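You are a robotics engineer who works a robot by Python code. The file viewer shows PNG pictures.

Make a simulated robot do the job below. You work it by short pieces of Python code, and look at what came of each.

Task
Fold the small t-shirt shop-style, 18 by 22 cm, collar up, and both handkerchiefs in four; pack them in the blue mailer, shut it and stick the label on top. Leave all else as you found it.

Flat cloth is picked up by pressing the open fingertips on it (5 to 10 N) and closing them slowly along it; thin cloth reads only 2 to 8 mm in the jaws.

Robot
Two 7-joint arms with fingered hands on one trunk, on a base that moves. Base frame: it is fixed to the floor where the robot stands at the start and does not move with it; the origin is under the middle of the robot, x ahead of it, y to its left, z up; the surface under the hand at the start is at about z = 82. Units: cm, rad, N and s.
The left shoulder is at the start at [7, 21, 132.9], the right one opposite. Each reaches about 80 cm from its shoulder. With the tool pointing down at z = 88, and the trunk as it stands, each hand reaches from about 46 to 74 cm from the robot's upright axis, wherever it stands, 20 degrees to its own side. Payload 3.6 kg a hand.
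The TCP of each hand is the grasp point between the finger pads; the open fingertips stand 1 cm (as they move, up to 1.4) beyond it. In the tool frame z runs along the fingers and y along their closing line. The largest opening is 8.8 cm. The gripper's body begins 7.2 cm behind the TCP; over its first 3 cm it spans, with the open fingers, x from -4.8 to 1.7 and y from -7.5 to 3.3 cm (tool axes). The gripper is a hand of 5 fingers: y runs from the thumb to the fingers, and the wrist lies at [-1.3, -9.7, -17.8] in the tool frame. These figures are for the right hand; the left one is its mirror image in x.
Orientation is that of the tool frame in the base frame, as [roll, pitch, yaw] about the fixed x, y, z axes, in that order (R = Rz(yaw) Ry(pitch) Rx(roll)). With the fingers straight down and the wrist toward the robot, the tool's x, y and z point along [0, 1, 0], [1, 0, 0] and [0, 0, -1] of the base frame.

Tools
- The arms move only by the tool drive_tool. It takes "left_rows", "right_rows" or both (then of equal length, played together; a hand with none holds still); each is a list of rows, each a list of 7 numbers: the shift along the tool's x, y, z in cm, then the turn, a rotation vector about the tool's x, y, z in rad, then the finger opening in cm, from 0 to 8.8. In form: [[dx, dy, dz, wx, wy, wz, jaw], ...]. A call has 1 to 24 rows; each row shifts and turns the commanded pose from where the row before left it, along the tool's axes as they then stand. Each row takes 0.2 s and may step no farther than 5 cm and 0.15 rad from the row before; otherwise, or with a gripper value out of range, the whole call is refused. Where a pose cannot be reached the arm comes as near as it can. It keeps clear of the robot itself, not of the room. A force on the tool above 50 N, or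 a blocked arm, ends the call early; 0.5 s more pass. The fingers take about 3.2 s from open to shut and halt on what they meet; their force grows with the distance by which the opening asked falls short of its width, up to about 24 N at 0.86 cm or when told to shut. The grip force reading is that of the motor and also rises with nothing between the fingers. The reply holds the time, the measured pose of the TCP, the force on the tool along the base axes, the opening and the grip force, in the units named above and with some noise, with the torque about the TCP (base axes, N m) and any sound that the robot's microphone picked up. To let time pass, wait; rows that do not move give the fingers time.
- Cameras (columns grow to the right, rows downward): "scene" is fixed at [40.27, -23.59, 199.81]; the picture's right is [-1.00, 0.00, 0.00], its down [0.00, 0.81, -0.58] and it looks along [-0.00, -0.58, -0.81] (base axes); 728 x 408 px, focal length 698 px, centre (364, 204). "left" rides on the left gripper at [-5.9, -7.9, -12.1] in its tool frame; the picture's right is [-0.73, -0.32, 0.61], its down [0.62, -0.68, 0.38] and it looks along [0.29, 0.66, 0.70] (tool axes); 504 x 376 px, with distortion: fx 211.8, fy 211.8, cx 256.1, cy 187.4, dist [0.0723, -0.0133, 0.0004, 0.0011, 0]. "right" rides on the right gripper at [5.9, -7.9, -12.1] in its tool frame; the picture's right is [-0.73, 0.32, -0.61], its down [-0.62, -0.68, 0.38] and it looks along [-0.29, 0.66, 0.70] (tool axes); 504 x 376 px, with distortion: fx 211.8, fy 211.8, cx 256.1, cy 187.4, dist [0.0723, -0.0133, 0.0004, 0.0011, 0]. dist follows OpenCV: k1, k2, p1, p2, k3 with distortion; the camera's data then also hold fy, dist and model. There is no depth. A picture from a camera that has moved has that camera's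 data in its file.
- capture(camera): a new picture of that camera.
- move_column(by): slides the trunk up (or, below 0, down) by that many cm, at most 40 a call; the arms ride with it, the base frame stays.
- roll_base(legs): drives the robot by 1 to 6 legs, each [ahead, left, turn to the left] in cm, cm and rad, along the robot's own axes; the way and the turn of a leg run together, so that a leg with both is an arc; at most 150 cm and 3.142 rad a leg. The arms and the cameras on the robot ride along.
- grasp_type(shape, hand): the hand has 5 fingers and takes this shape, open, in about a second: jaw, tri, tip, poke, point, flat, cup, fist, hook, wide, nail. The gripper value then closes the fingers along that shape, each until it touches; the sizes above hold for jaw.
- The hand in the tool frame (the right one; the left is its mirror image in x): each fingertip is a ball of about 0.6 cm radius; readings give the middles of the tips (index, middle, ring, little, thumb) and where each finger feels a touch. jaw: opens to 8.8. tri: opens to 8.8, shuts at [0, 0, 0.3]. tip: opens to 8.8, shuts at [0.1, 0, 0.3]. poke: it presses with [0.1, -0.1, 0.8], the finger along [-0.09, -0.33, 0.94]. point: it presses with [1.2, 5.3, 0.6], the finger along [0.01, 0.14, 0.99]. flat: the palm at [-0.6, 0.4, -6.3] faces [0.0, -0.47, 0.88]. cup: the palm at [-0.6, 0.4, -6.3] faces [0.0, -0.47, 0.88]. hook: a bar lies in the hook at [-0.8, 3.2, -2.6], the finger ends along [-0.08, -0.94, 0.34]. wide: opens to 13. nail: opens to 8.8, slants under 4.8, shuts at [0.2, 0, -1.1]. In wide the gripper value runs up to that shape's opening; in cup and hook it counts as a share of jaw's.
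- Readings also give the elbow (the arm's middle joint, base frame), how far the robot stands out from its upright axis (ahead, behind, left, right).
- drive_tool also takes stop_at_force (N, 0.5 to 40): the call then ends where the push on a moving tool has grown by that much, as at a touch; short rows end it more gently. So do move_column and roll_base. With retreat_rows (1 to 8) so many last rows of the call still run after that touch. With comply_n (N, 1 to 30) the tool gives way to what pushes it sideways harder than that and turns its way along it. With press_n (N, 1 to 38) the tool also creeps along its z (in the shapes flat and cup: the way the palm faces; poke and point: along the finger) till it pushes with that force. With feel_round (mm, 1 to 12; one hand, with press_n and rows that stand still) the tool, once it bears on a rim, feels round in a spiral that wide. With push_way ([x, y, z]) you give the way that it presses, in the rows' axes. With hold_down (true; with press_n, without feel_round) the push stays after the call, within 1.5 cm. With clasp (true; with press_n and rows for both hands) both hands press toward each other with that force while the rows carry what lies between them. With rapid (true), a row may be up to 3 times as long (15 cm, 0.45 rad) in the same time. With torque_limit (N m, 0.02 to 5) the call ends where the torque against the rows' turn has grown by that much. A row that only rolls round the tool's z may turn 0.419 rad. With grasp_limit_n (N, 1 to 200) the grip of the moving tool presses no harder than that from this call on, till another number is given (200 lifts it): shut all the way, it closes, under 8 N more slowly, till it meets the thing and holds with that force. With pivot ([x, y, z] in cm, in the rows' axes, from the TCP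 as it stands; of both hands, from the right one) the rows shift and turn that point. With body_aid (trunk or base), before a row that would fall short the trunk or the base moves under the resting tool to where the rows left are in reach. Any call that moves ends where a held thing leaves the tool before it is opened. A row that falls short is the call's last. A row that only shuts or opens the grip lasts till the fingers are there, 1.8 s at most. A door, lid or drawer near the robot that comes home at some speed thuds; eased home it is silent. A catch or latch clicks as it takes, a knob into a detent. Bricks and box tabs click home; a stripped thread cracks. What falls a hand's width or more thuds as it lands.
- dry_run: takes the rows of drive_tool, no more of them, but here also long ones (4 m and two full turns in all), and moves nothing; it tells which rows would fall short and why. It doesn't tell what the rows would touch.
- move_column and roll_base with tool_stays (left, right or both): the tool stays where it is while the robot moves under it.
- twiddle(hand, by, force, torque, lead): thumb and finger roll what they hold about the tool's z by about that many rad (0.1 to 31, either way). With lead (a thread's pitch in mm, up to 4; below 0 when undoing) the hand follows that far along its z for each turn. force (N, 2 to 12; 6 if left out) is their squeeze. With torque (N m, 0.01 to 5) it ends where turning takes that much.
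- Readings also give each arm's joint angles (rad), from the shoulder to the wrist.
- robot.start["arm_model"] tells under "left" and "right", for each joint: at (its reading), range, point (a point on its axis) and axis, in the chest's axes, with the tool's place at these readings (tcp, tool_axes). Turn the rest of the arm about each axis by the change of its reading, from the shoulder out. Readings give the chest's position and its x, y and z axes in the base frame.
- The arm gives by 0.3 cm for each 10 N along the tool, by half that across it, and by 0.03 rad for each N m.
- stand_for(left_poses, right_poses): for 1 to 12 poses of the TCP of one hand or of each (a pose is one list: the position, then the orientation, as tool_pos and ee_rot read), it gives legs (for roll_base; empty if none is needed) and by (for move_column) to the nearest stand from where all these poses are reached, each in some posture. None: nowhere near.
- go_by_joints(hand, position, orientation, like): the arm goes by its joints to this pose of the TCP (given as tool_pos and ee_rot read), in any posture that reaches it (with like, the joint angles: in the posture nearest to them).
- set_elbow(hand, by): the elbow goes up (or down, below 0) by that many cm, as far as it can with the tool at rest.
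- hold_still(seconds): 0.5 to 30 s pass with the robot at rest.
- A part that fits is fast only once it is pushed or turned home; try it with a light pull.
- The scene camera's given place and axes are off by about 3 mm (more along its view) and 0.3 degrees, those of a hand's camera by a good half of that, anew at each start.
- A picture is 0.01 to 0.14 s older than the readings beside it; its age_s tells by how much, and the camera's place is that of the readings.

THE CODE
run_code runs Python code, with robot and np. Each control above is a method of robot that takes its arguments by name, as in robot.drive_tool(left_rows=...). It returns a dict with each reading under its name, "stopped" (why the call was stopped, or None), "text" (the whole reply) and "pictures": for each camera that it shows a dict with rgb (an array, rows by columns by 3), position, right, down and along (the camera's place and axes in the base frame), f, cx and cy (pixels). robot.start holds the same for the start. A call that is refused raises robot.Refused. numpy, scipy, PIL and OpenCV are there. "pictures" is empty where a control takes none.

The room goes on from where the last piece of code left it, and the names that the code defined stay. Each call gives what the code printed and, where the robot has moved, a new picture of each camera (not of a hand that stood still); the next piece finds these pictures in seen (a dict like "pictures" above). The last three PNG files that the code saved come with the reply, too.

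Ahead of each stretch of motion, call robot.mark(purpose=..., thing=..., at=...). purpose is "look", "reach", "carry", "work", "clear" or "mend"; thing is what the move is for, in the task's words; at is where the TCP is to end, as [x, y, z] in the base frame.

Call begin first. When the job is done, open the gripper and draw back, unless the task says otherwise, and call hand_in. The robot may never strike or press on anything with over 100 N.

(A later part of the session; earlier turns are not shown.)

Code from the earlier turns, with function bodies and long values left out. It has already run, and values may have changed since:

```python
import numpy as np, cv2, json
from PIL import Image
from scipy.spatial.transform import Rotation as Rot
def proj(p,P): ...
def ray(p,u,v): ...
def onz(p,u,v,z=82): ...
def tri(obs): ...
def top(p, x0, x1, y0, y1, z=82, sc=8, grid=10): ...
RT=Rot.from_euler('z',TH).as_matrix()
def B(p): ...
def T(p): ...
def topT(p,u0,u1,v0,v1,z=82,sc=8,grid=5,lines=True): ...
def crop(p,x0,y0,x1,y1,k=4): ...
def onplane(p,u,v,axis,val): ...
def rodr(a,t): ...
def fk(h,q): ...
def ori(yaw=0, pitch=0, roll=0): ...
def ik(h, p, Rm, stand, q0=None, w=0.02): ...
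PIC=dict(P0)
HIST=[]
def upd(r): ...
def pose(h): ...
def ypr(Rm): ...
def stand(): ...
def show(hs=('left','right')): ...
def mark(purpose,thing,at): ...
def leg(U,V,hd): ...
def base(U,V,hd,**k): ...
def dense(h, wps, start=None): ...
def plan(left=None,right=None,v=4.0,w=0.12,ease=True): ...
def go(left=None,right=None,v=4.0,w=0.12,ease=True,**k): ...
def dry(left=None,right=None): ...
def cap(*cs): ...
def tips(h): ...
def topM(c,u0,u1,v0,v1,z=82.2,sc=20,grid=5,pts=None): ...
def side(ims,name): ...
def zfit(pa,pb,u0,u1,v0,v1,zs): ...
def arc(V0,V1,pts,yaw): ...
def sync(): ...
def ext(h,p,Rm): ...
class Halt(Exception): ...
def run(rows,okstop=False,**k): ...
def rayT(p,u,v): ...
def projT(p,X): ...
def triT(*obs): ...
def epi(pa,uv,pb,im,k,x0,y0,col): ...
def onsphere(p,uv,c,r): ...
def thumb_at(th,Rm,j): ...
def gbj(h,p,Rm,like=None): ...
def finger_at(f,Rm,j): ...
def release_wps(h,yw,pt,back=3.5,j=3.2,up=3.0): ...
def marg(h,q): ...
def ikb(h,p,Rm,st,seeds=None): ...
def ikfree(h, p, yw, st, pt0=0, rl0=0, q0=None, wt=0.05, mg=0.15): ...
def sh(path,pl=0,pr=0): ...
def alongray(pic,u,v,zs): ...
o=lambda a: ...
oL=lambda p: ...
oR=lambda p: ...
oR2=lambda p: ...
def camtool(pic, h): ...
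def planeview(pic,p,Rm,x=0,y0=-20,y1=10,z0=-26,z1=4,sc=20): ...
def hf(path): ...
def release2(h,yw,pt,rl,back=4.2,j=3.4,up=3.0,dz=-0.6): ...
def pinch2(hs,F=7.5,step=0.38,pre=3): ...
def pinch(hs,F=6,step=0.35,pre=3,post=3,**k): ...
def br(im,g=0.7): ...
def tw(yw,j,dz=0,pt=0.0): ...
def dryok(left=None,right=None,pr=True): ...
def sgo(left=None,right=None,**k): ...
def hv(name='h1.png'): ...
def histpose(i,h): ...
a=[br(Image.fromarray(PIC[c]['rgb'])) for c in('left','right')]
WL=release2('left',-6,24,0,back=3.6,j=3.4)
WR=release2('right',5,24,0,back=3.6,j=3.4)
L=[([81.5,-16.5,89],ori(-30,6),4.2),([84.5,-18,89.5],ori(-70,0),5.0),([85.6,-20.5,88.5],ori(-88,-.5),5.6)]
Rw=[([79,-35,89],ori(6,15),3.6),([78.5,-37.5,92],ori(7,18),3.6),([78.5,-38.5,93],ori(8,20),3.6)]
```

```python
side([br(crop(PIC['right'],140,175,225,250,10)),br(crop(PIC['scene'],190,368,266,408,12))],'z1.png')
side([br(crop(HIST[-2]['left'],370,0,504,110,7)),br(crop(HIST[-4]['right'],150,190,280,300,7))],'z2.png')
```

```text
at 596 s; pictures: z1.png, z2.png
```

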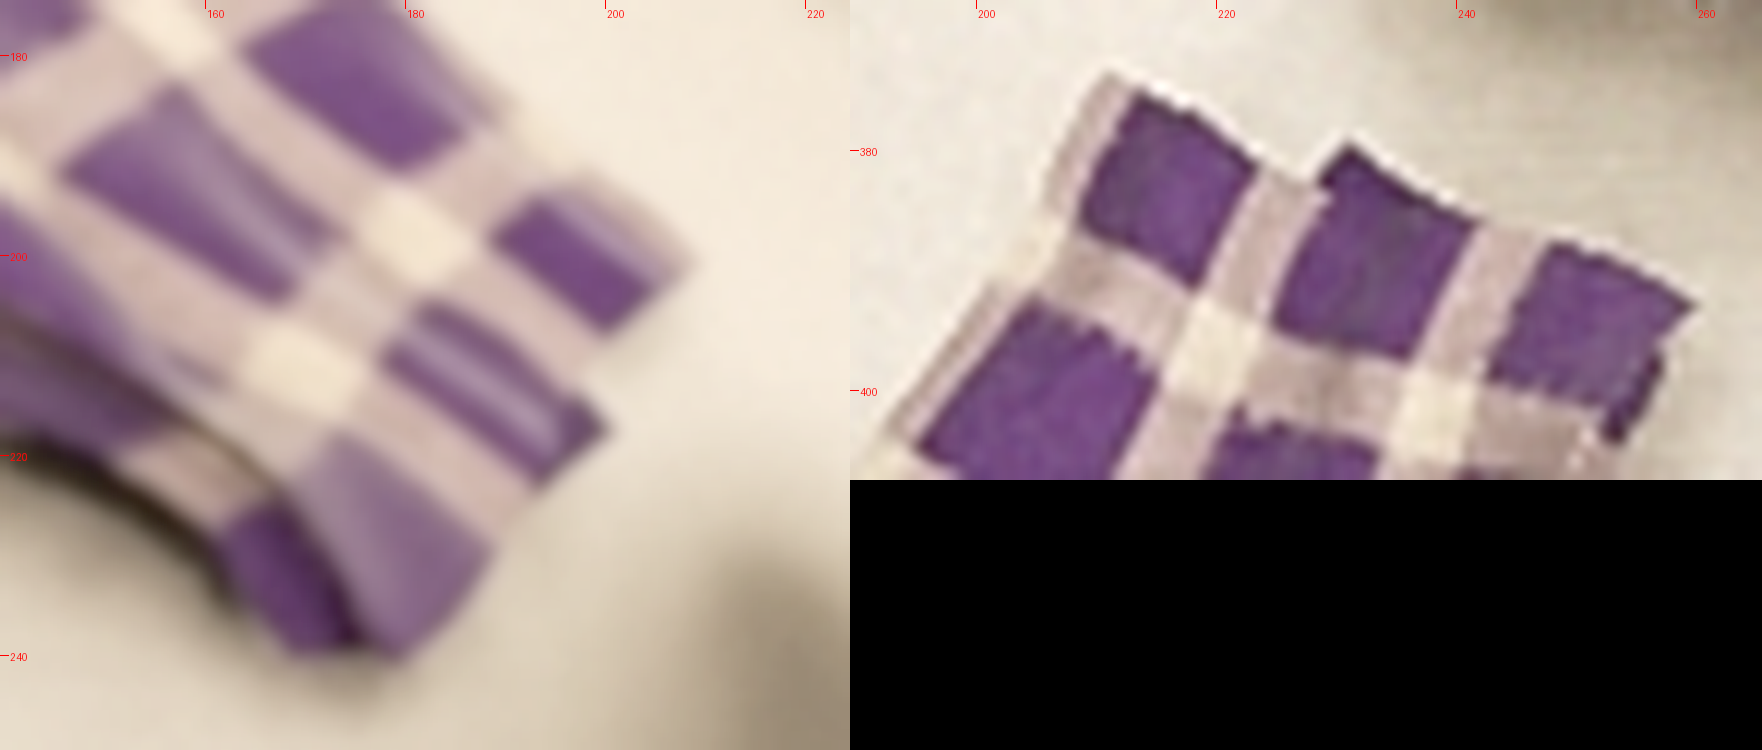

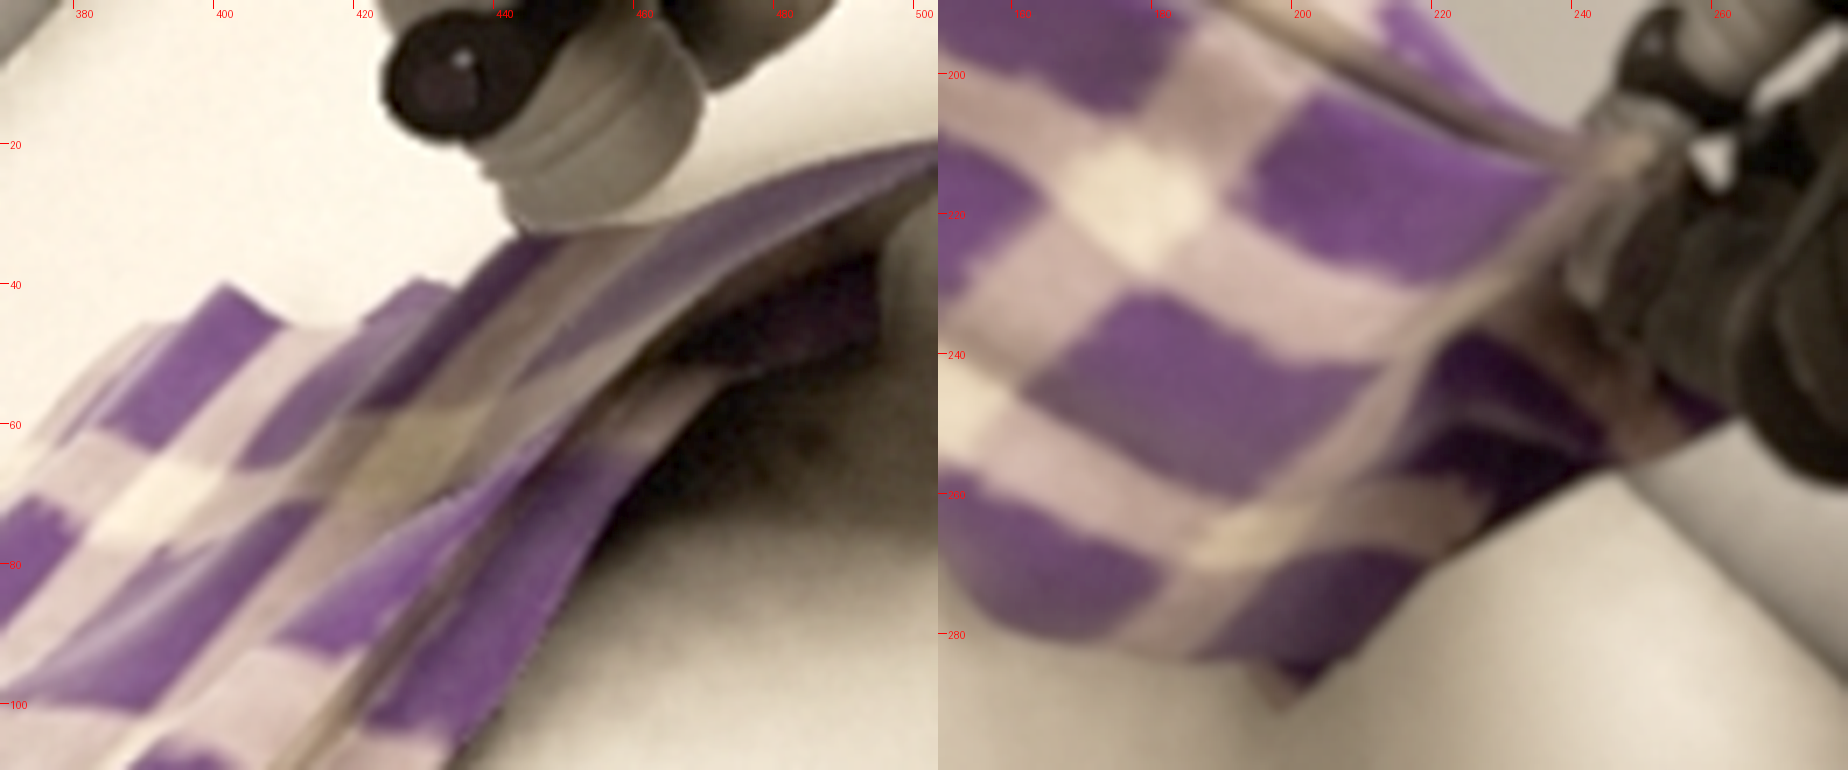

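```python
go(left=[([85.7,-23.8,86.5],ori(-90,-.7),5.6),([85.7,-24.8,84.6],ori(-90,-.7),5.6),([85.7,-24.8,83.4],ori(-90,-.7),5.6)],v=[1.6,1.4,1.0])
pinch2(['left'],F=8,step=.36,pre=3)
mark('work','purple handkerchief',[91.5,-24.8,94])
pl,Rl=pose('left')
go([(pl+[0,0,1.0],Rl,0),(pl+[0,0,3.5],ori(-90,0),0)],v=.9,okstop=True)
cap();show();hv()
```

```text
left joints allow a turn about the tool's z of: [0.524, -1.745]
left joints allow a turn about the tool's z of: [0.524, -1.92]
t 603.5 stand [ 32.14 -30.02   1.89 125.27] stopped None
left [ 85.69 -24.82  82.98] ypr [-89.8  -0.5   0.2] F [-1.  -1.7  9.1] w 1.08 gf 17.4 elb [ 62.  -1. 107.] q [ 0.85  0.31 -1.06  1.07  1.44 -1.12 -1.15]
[[-0.46, 1.11, 0.24], [0.88, 1.07, 0.19], [2.3, 0.76, 0.01], [3.58, 0.83, -1.02], [0.03, -0.21, 0.01]]
left joints allow a turn about the tool's z of: [0.524, -1.745]
t 605.1 stand [ 32.14 -30.02   1.89 125.27] stopped None
left [ 85.65 -24.71  86.14] ypr [-90.2  -0.6  -0.3] F [ 0.   0.4 -1.3] w 0.51 gf 16.7 elb [ 62.   0. 108.] q [ 0.88  0.35 -1.04  1.17  1.44 -1.18 -1.07]
right [ 78.53 -38.57  92.96] ypr [ 8.  19.7 -0.1] F [-0.4 -0.3 -0.5] w 3.59 gf 0.0 elb [ 65. -68. 119.] q [ 1.37  0.72 -2.08  2.24 -0.01 -1.36  1.89]
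at 605 s; pictures: scene, left, h1.png
```

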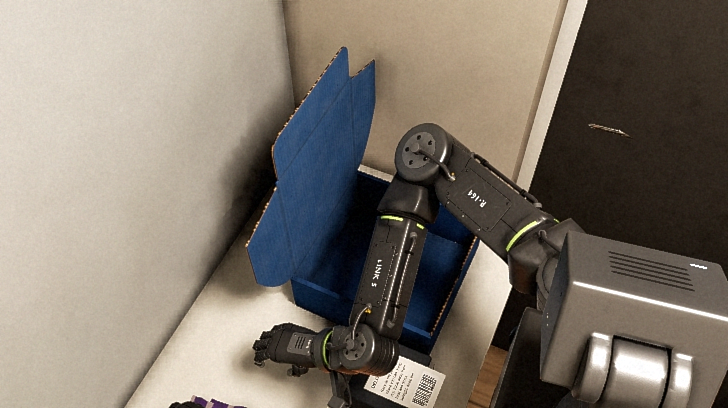

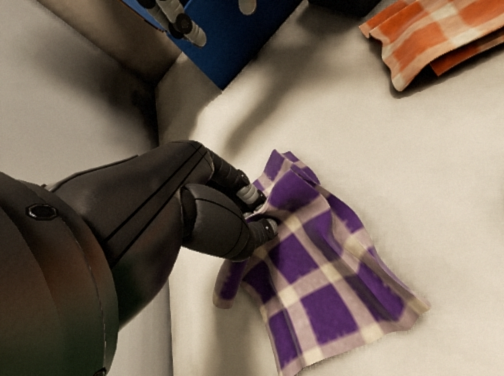

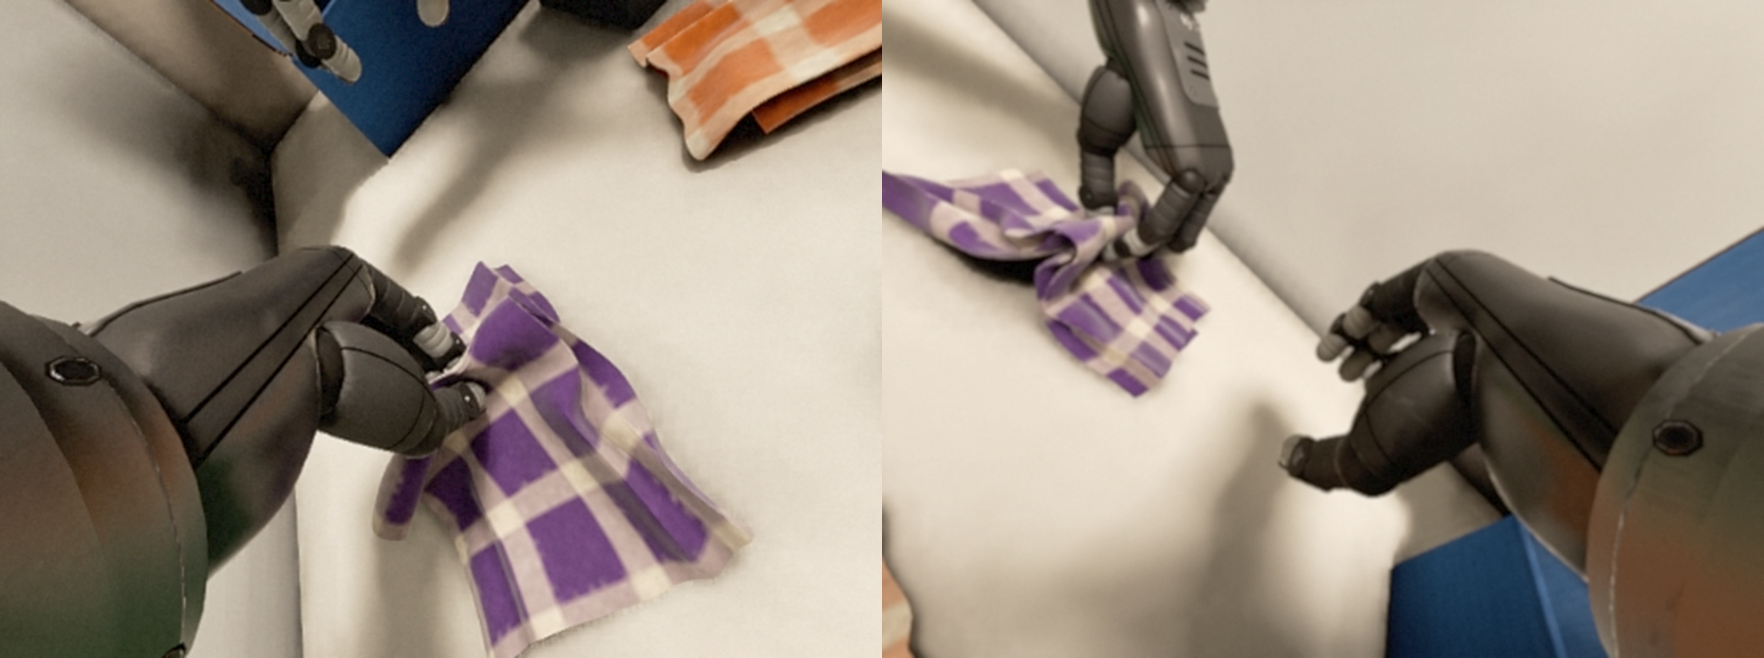

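```python
sgo(left=[([86.2,-24.8,90],ori(-88,2),0),([88.0,-24.8,94.3],ori(-78,8),0)],v=1.3,okstop=True)
cap();show();hv()
br(crop(PIC['right'],0,20,200,200,5)).save('z1.png')
```

```text
left joints allow a turn about the tool's z of: [0.698, -3.142]
t 607.2 stand [ 32.14 -30.02   1.89 125.27] stopped None
left [ 88.03 -24.75  94.27] ypr [-77.8   8.4   0.3] F [-1.2 -0.8 -1.3] w 0.48 gf 17.5 elb [ 61.   3. 109.] q [ 0.89  0.44 -0.92  1.36  1.46 -1.11 -0.82]
right [ 78.54 -38.55  92.96] ypr [ 8.  19.7 -0.1] F [-0.3  0.3 -0.8] w 3.59 gf 0.0 elb [ 65. -68. 119.] q [ 1.37  0.72 -2.08  2.24 -0.01 -1.36  1.89]
at 608 s; pictures: scene, left, h1.png, z1.png
```

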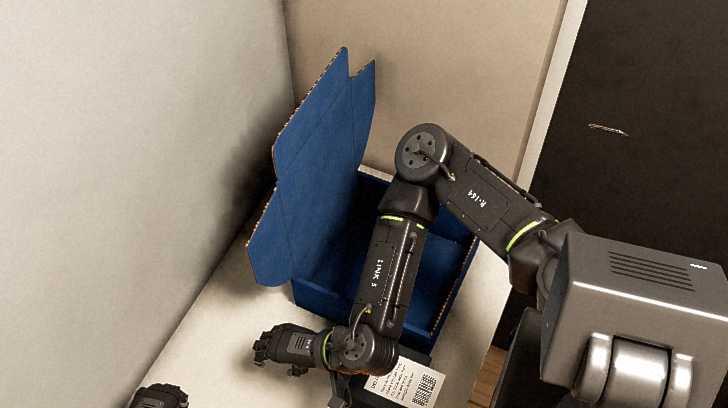

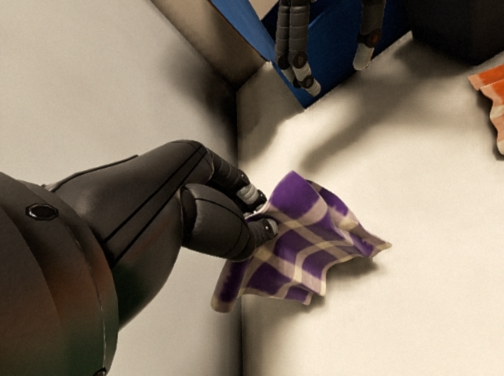

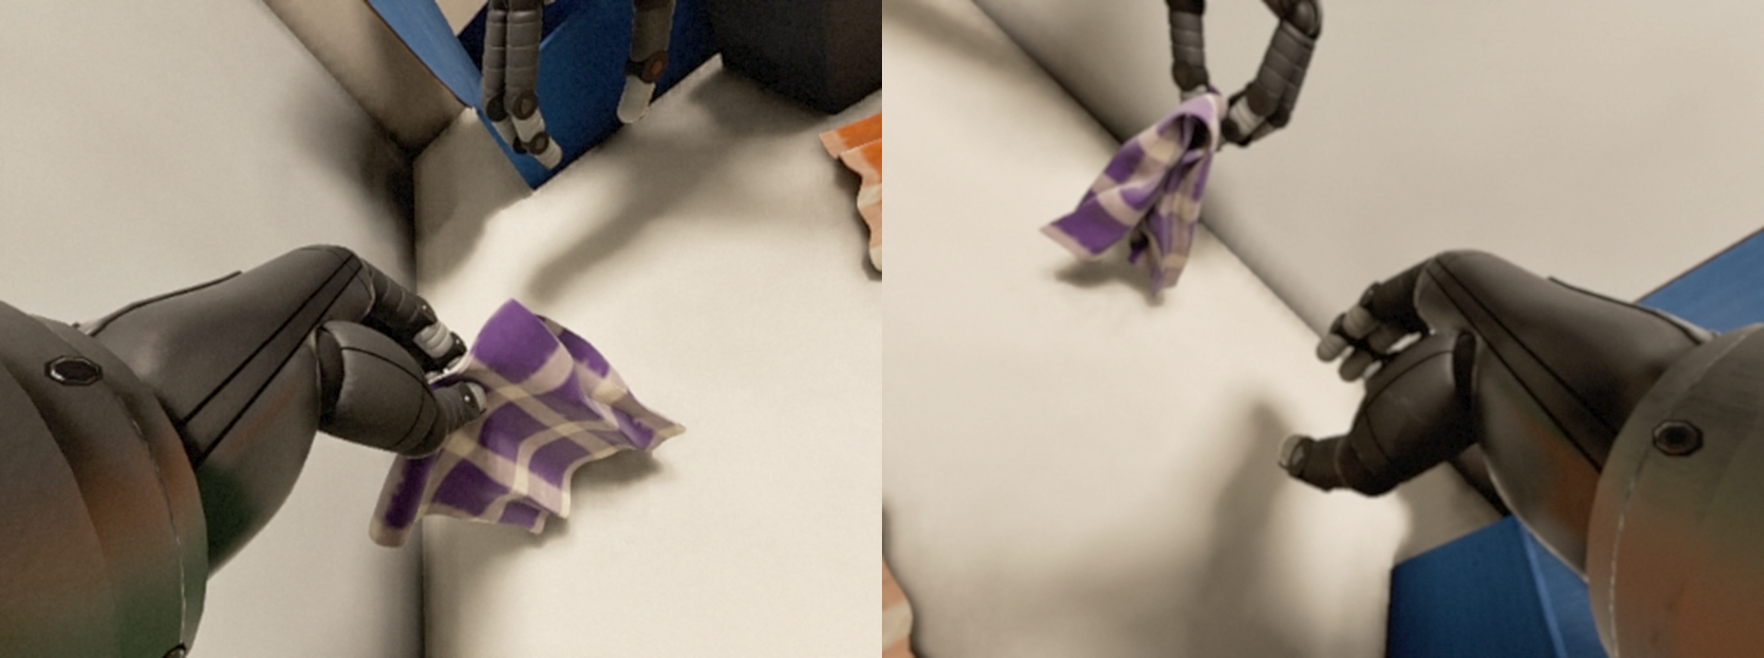

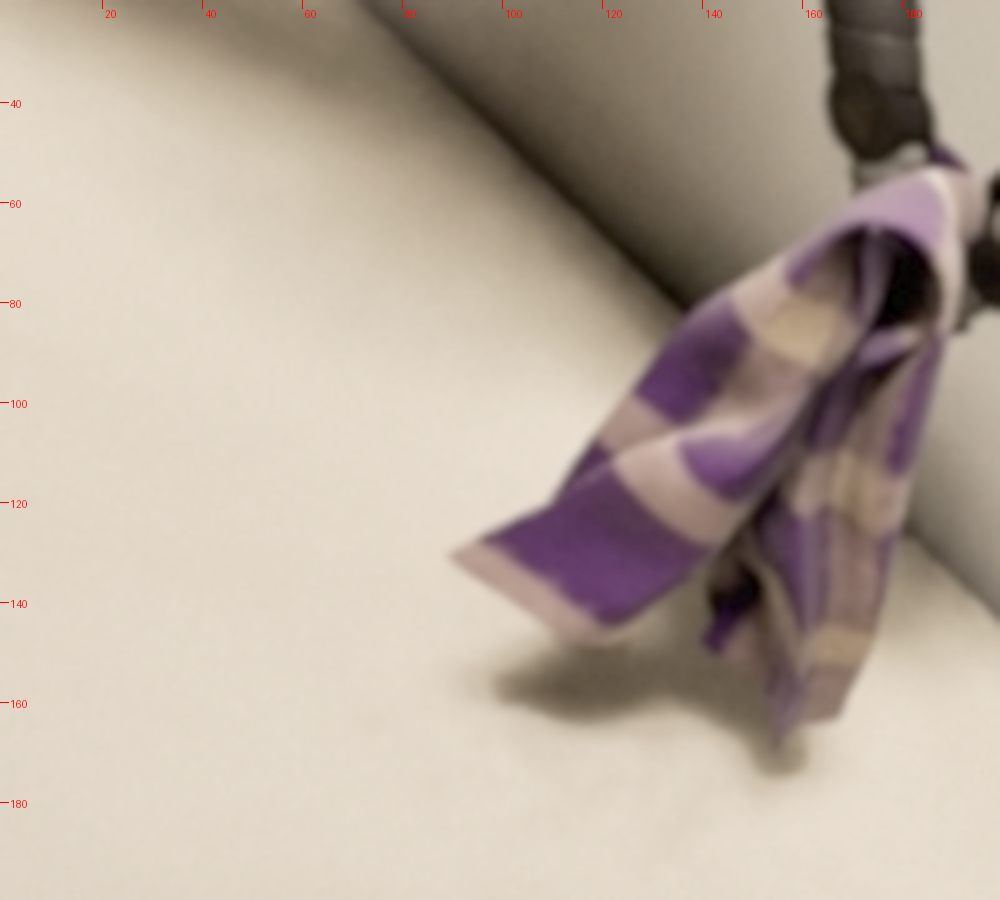

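```python
mark('work','purple handkerchief',[81.5,-24.8,84.0])
L=[([90.5,-24.8,94.8],ori(-40,22),0),([92.0,-24.8,94.0],ori(-4,34),0)]
sgo(L,v=1.5,w=.13,okstop=True)
cap();a=br(crop(PIC['right'],0,20,260,260,3));b=br(Image.fromarray(PIC['left']['rgb']).resize((966,720)))
L=[([90.5,-24.8,91.5],ori(-2,36),0),([87.3,-24.8,88.5],ori(-2,36),0),([84.3,-24.8,86],ori(-2,35),0),([81.5,-24.8,84.1],ori(-2,34),0)]
sgo(L,v=1.3,okstop=True)
cap();show();hv();side([a,b],'z0.png')
side([br(topM('left',74,98,-36,-13,83,25,2)),br(topM('right',74,98,-36,-13,83,25,2))],'z1.png')
```

```text
left joints allow a turn about the tool's z of: [4.538, -0.349]
left joints allow a turn about the tool's z of: [1.92, -0.698]
t 613.8 stand [ 32.14 -30.02   1.89 125.24] stopped None
left [ 81.53 -24.73  84.16] ypr [-2. 34. -0.] F [ 1.4 -0.8 -0.6] w 0.48 gf 16.6 elb [41. -4. 95.] q [ 0.03  0.24 -0.75  1.76 -0.84 -0.78  1.15]
right [ 78.53 -38.59  92.95] ypr [ 8.  19.7 -0.1] F [-0.1  0.  -0.8] w 3.59 gf 0.0 elb [ 65. -68. 119.] q [ 1.37  0.72 -2.08  2.23 -0.01 -1.36  1.89]
at 614 s; pictures: scene, left, h1.png, z0.png, z1.png
```

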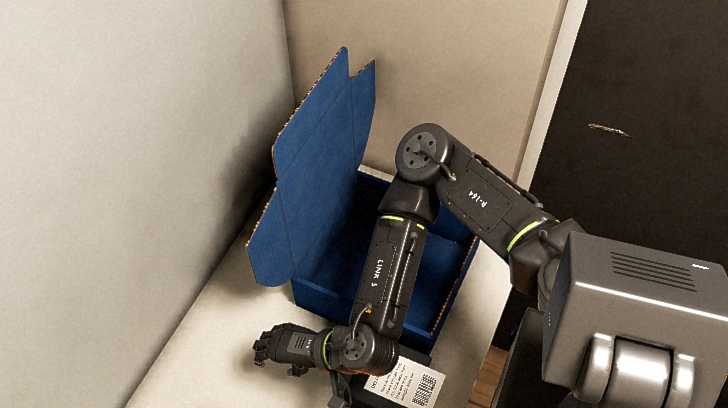

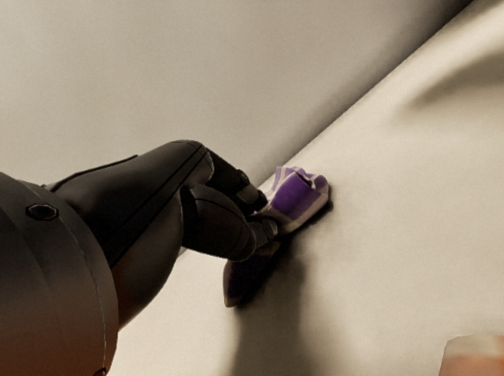

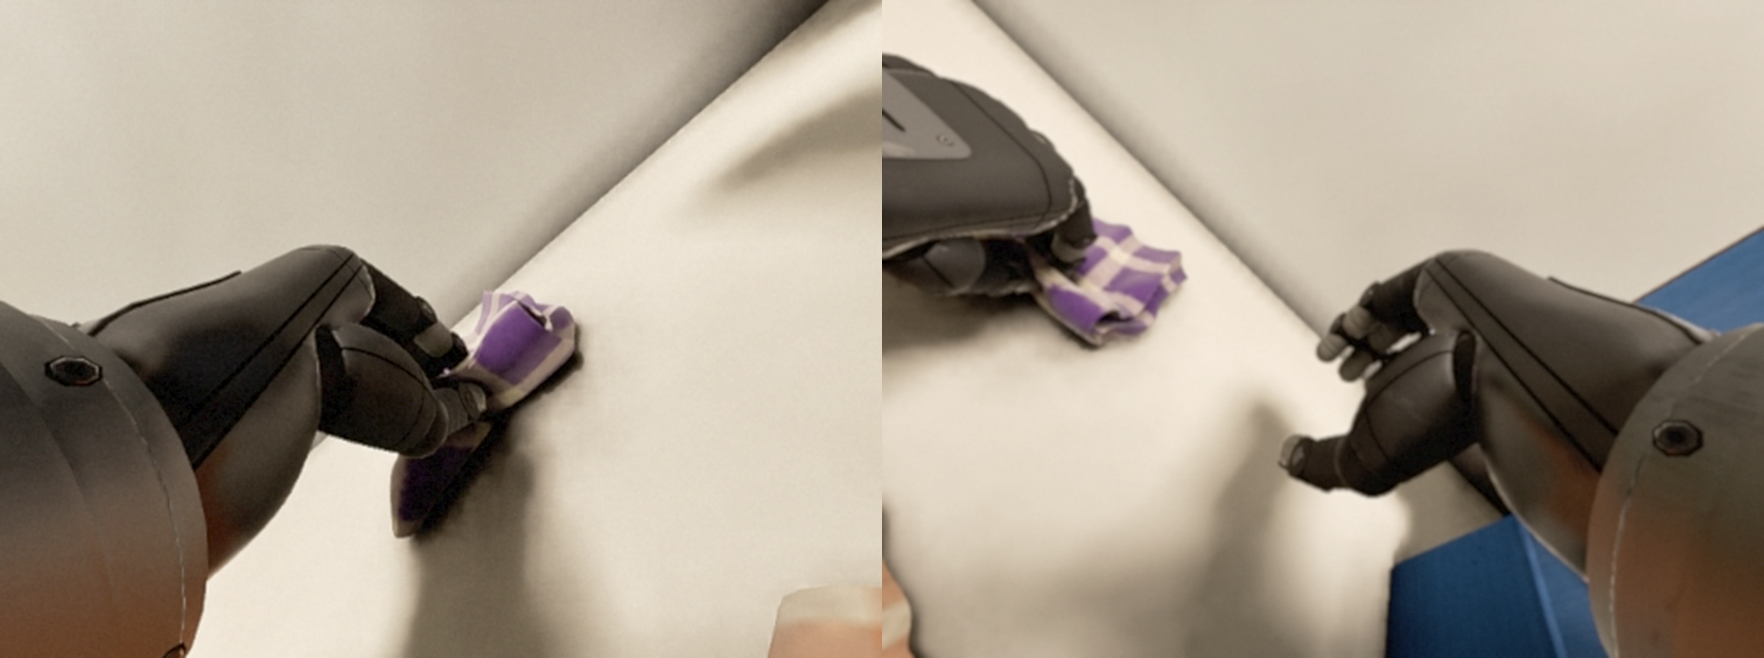

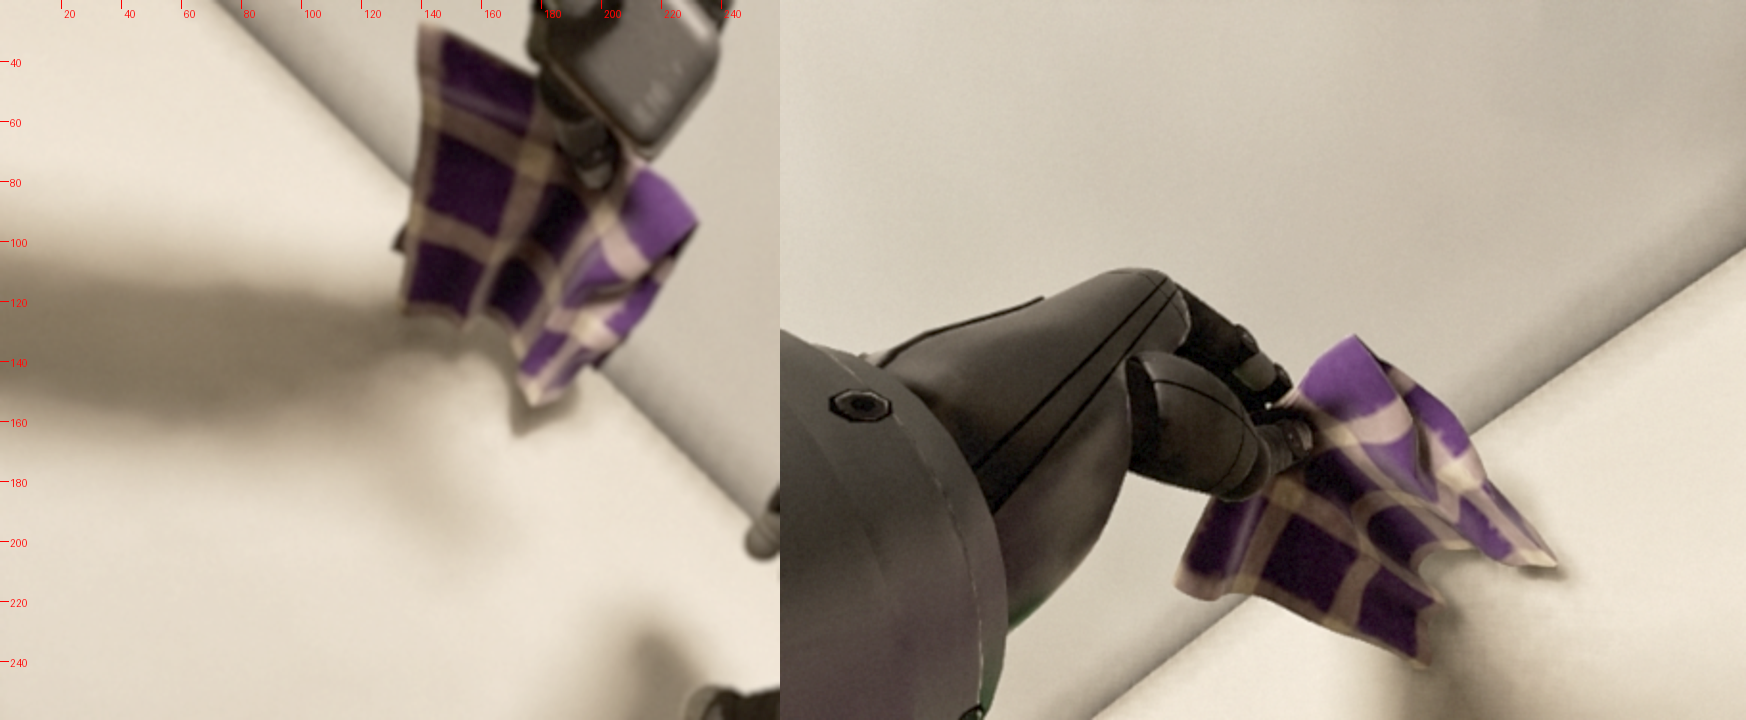

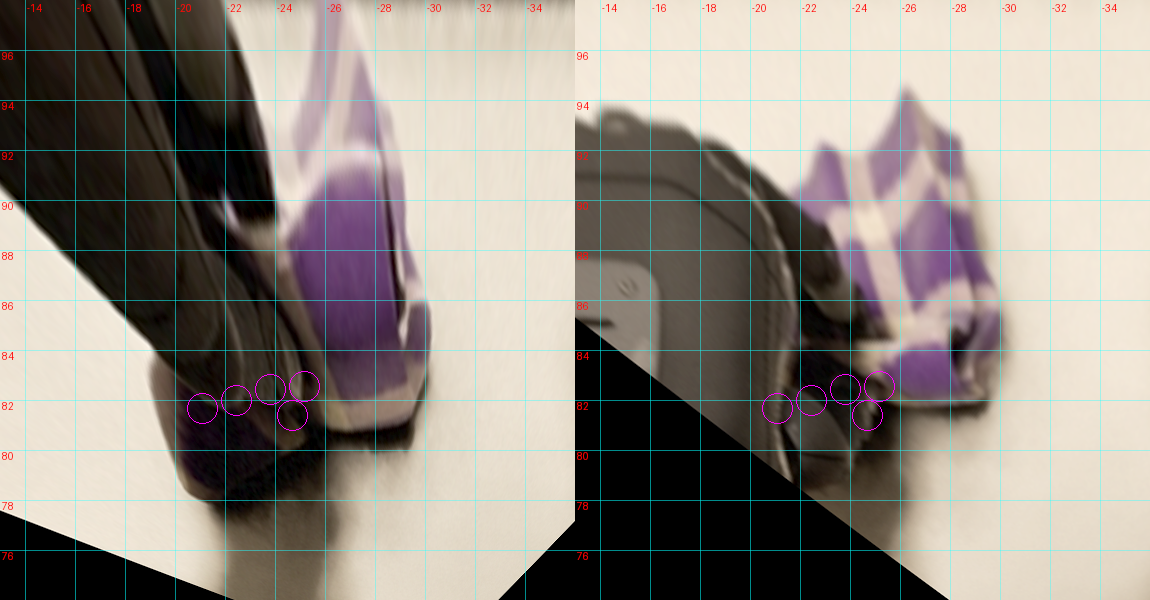

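```python
mark('clear','purple handkerchief',[78,-24.8,88])
W=release2('left',-2,34,0,back=4.0,j=3.6,dz=-.7)
go(W[:1],v=.3,okstop=True)
go(W[1:],v=[.35,1.2,1.5],okstop=True)
cap();show();hv()
side([br(topM('left',74,98,-36,-13,83,25,2)),br(topM('right',74,98,-36,-13,83,25,2))],'z1.png')
```

```text
left joints allow a turn about the tool's z of: [1.92, -0.698]
left joints allow a turn about the tool's z of: [4.538, -0.524]
t 617.2 stand [ 32.14 -30.02   1.89 125.24] stopped None
left [ 78.1  -24.81  86.86] ypr [-1.9 16.7  0.1] F [-0.2 -0.8 -1.6] w 3.32 gf 0.1 elb [43. -3. 95.] q [ 0.08  0.25 -0.74  1.99 -0.4  -1.17  0.79]
right [ 78.52 -38.58  92.96] ypr [ 8.  19.7 -0.1] F [-0.6 -0.4 -0.4] w 3.59 gf 0.0 elb [ 65. -68. 119.] q [ 1.37  0.72 -2.08  2.23 -0.01 -1.36  1.89]
at 617 s; pictures: scene, left, h1.png, z1.png
```

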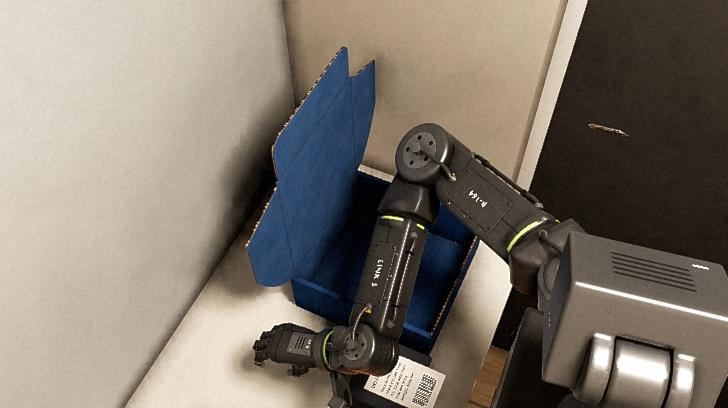

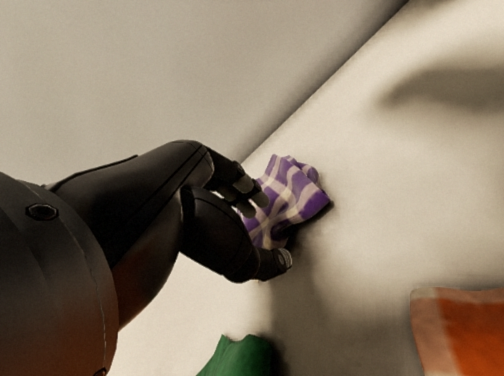

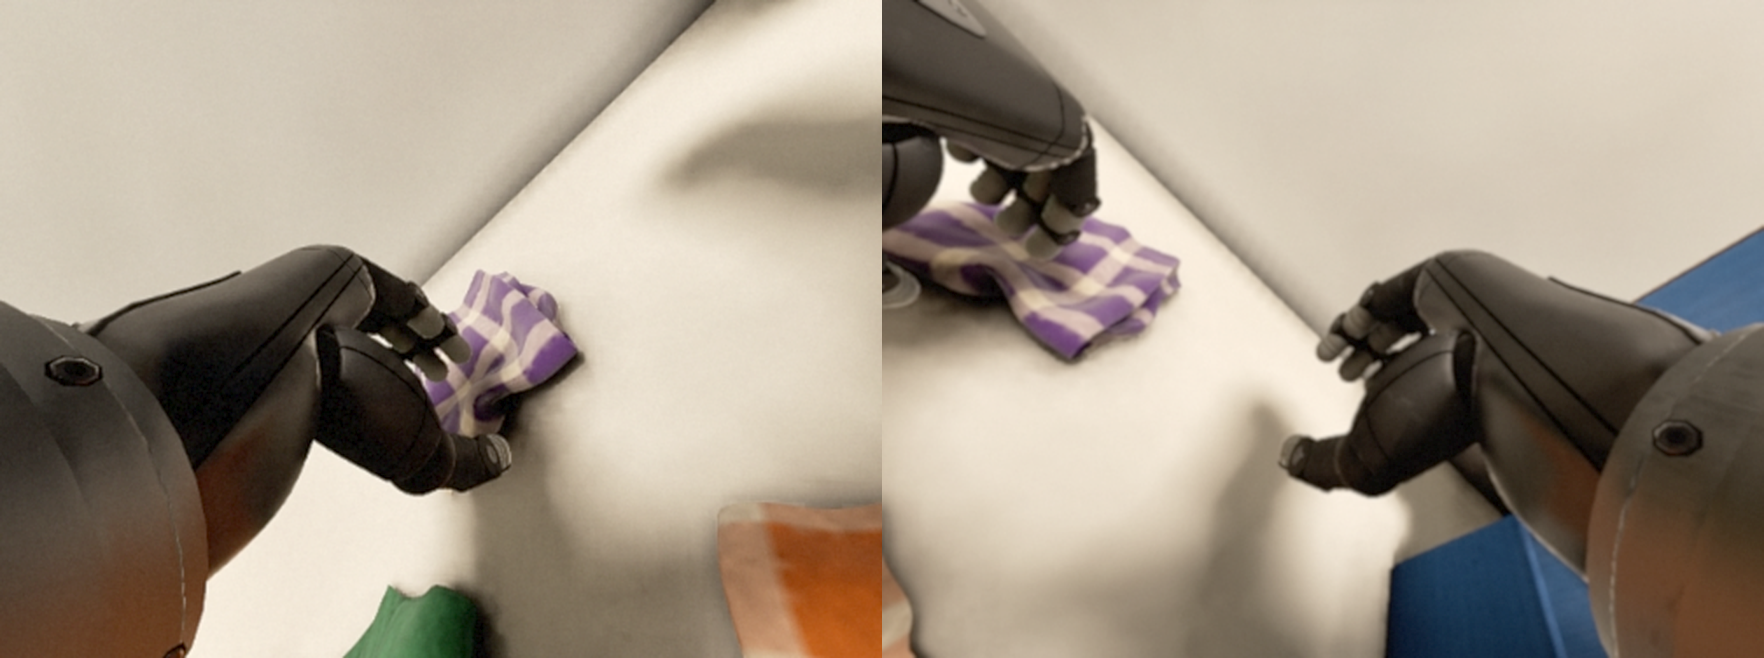

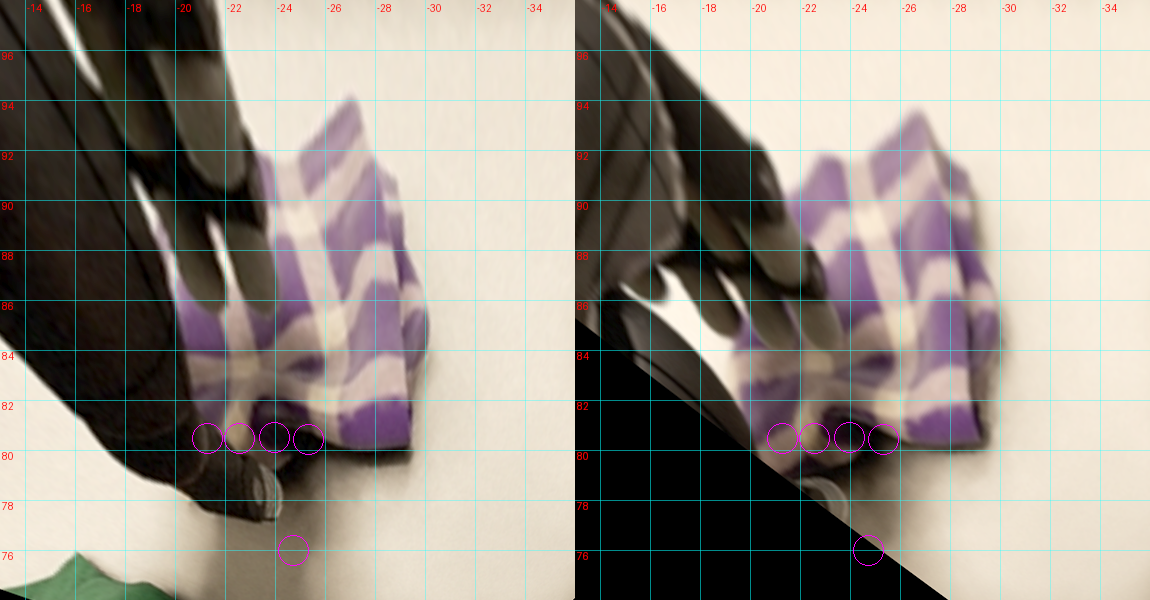

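```python
mark('reach','purple handkerchief',[83,-21,92])
sgo(left=[([80,-23,90.5],ori(-8,10),3.0),([83.5,-19,93],ori(-14,2),2.0)],v=2.0)
cap();show();hv()
side([br(topM('left',74,98,-36,-13,83,30,2)),br(topM('right',74,98,-36,-13,83,30,2))],'z1.png')
side([br(crop(PIC['left'],270,190,440,350,5)),br(crop(PIC['right'],0,80,190,220,5))],'z2.png')
```

```text
left joints allow a turn about the tool's z of: [2.443, 0.0]
t 619.0 stand [ 32.14 -30.02   1.89 125.26] stopped None
left [ 83.47 -18.99  92.97] ypr [-14.1   1.9  -0.2] F [-1.5 -0.9 -1. ] w 1.89 gf 0.0 elb [ 52.   2. 100.] q [ 0.42  0.39 -0.59  1.94  0.31 -1.41  0.44]
right [ 78.53 -38.56  92.96] ypr [ 8.  19.7 -0.1] F [-0.5  0.3  0. ] w 3.59 gf 0.0 elb [ 65. -68. 119.] q [ 1.37  0.72 -2.08  2.24 -0.01 -1.36  1.89]
at 619 s; pictures: scene, left, h1.png, z1.png, z2.png
```

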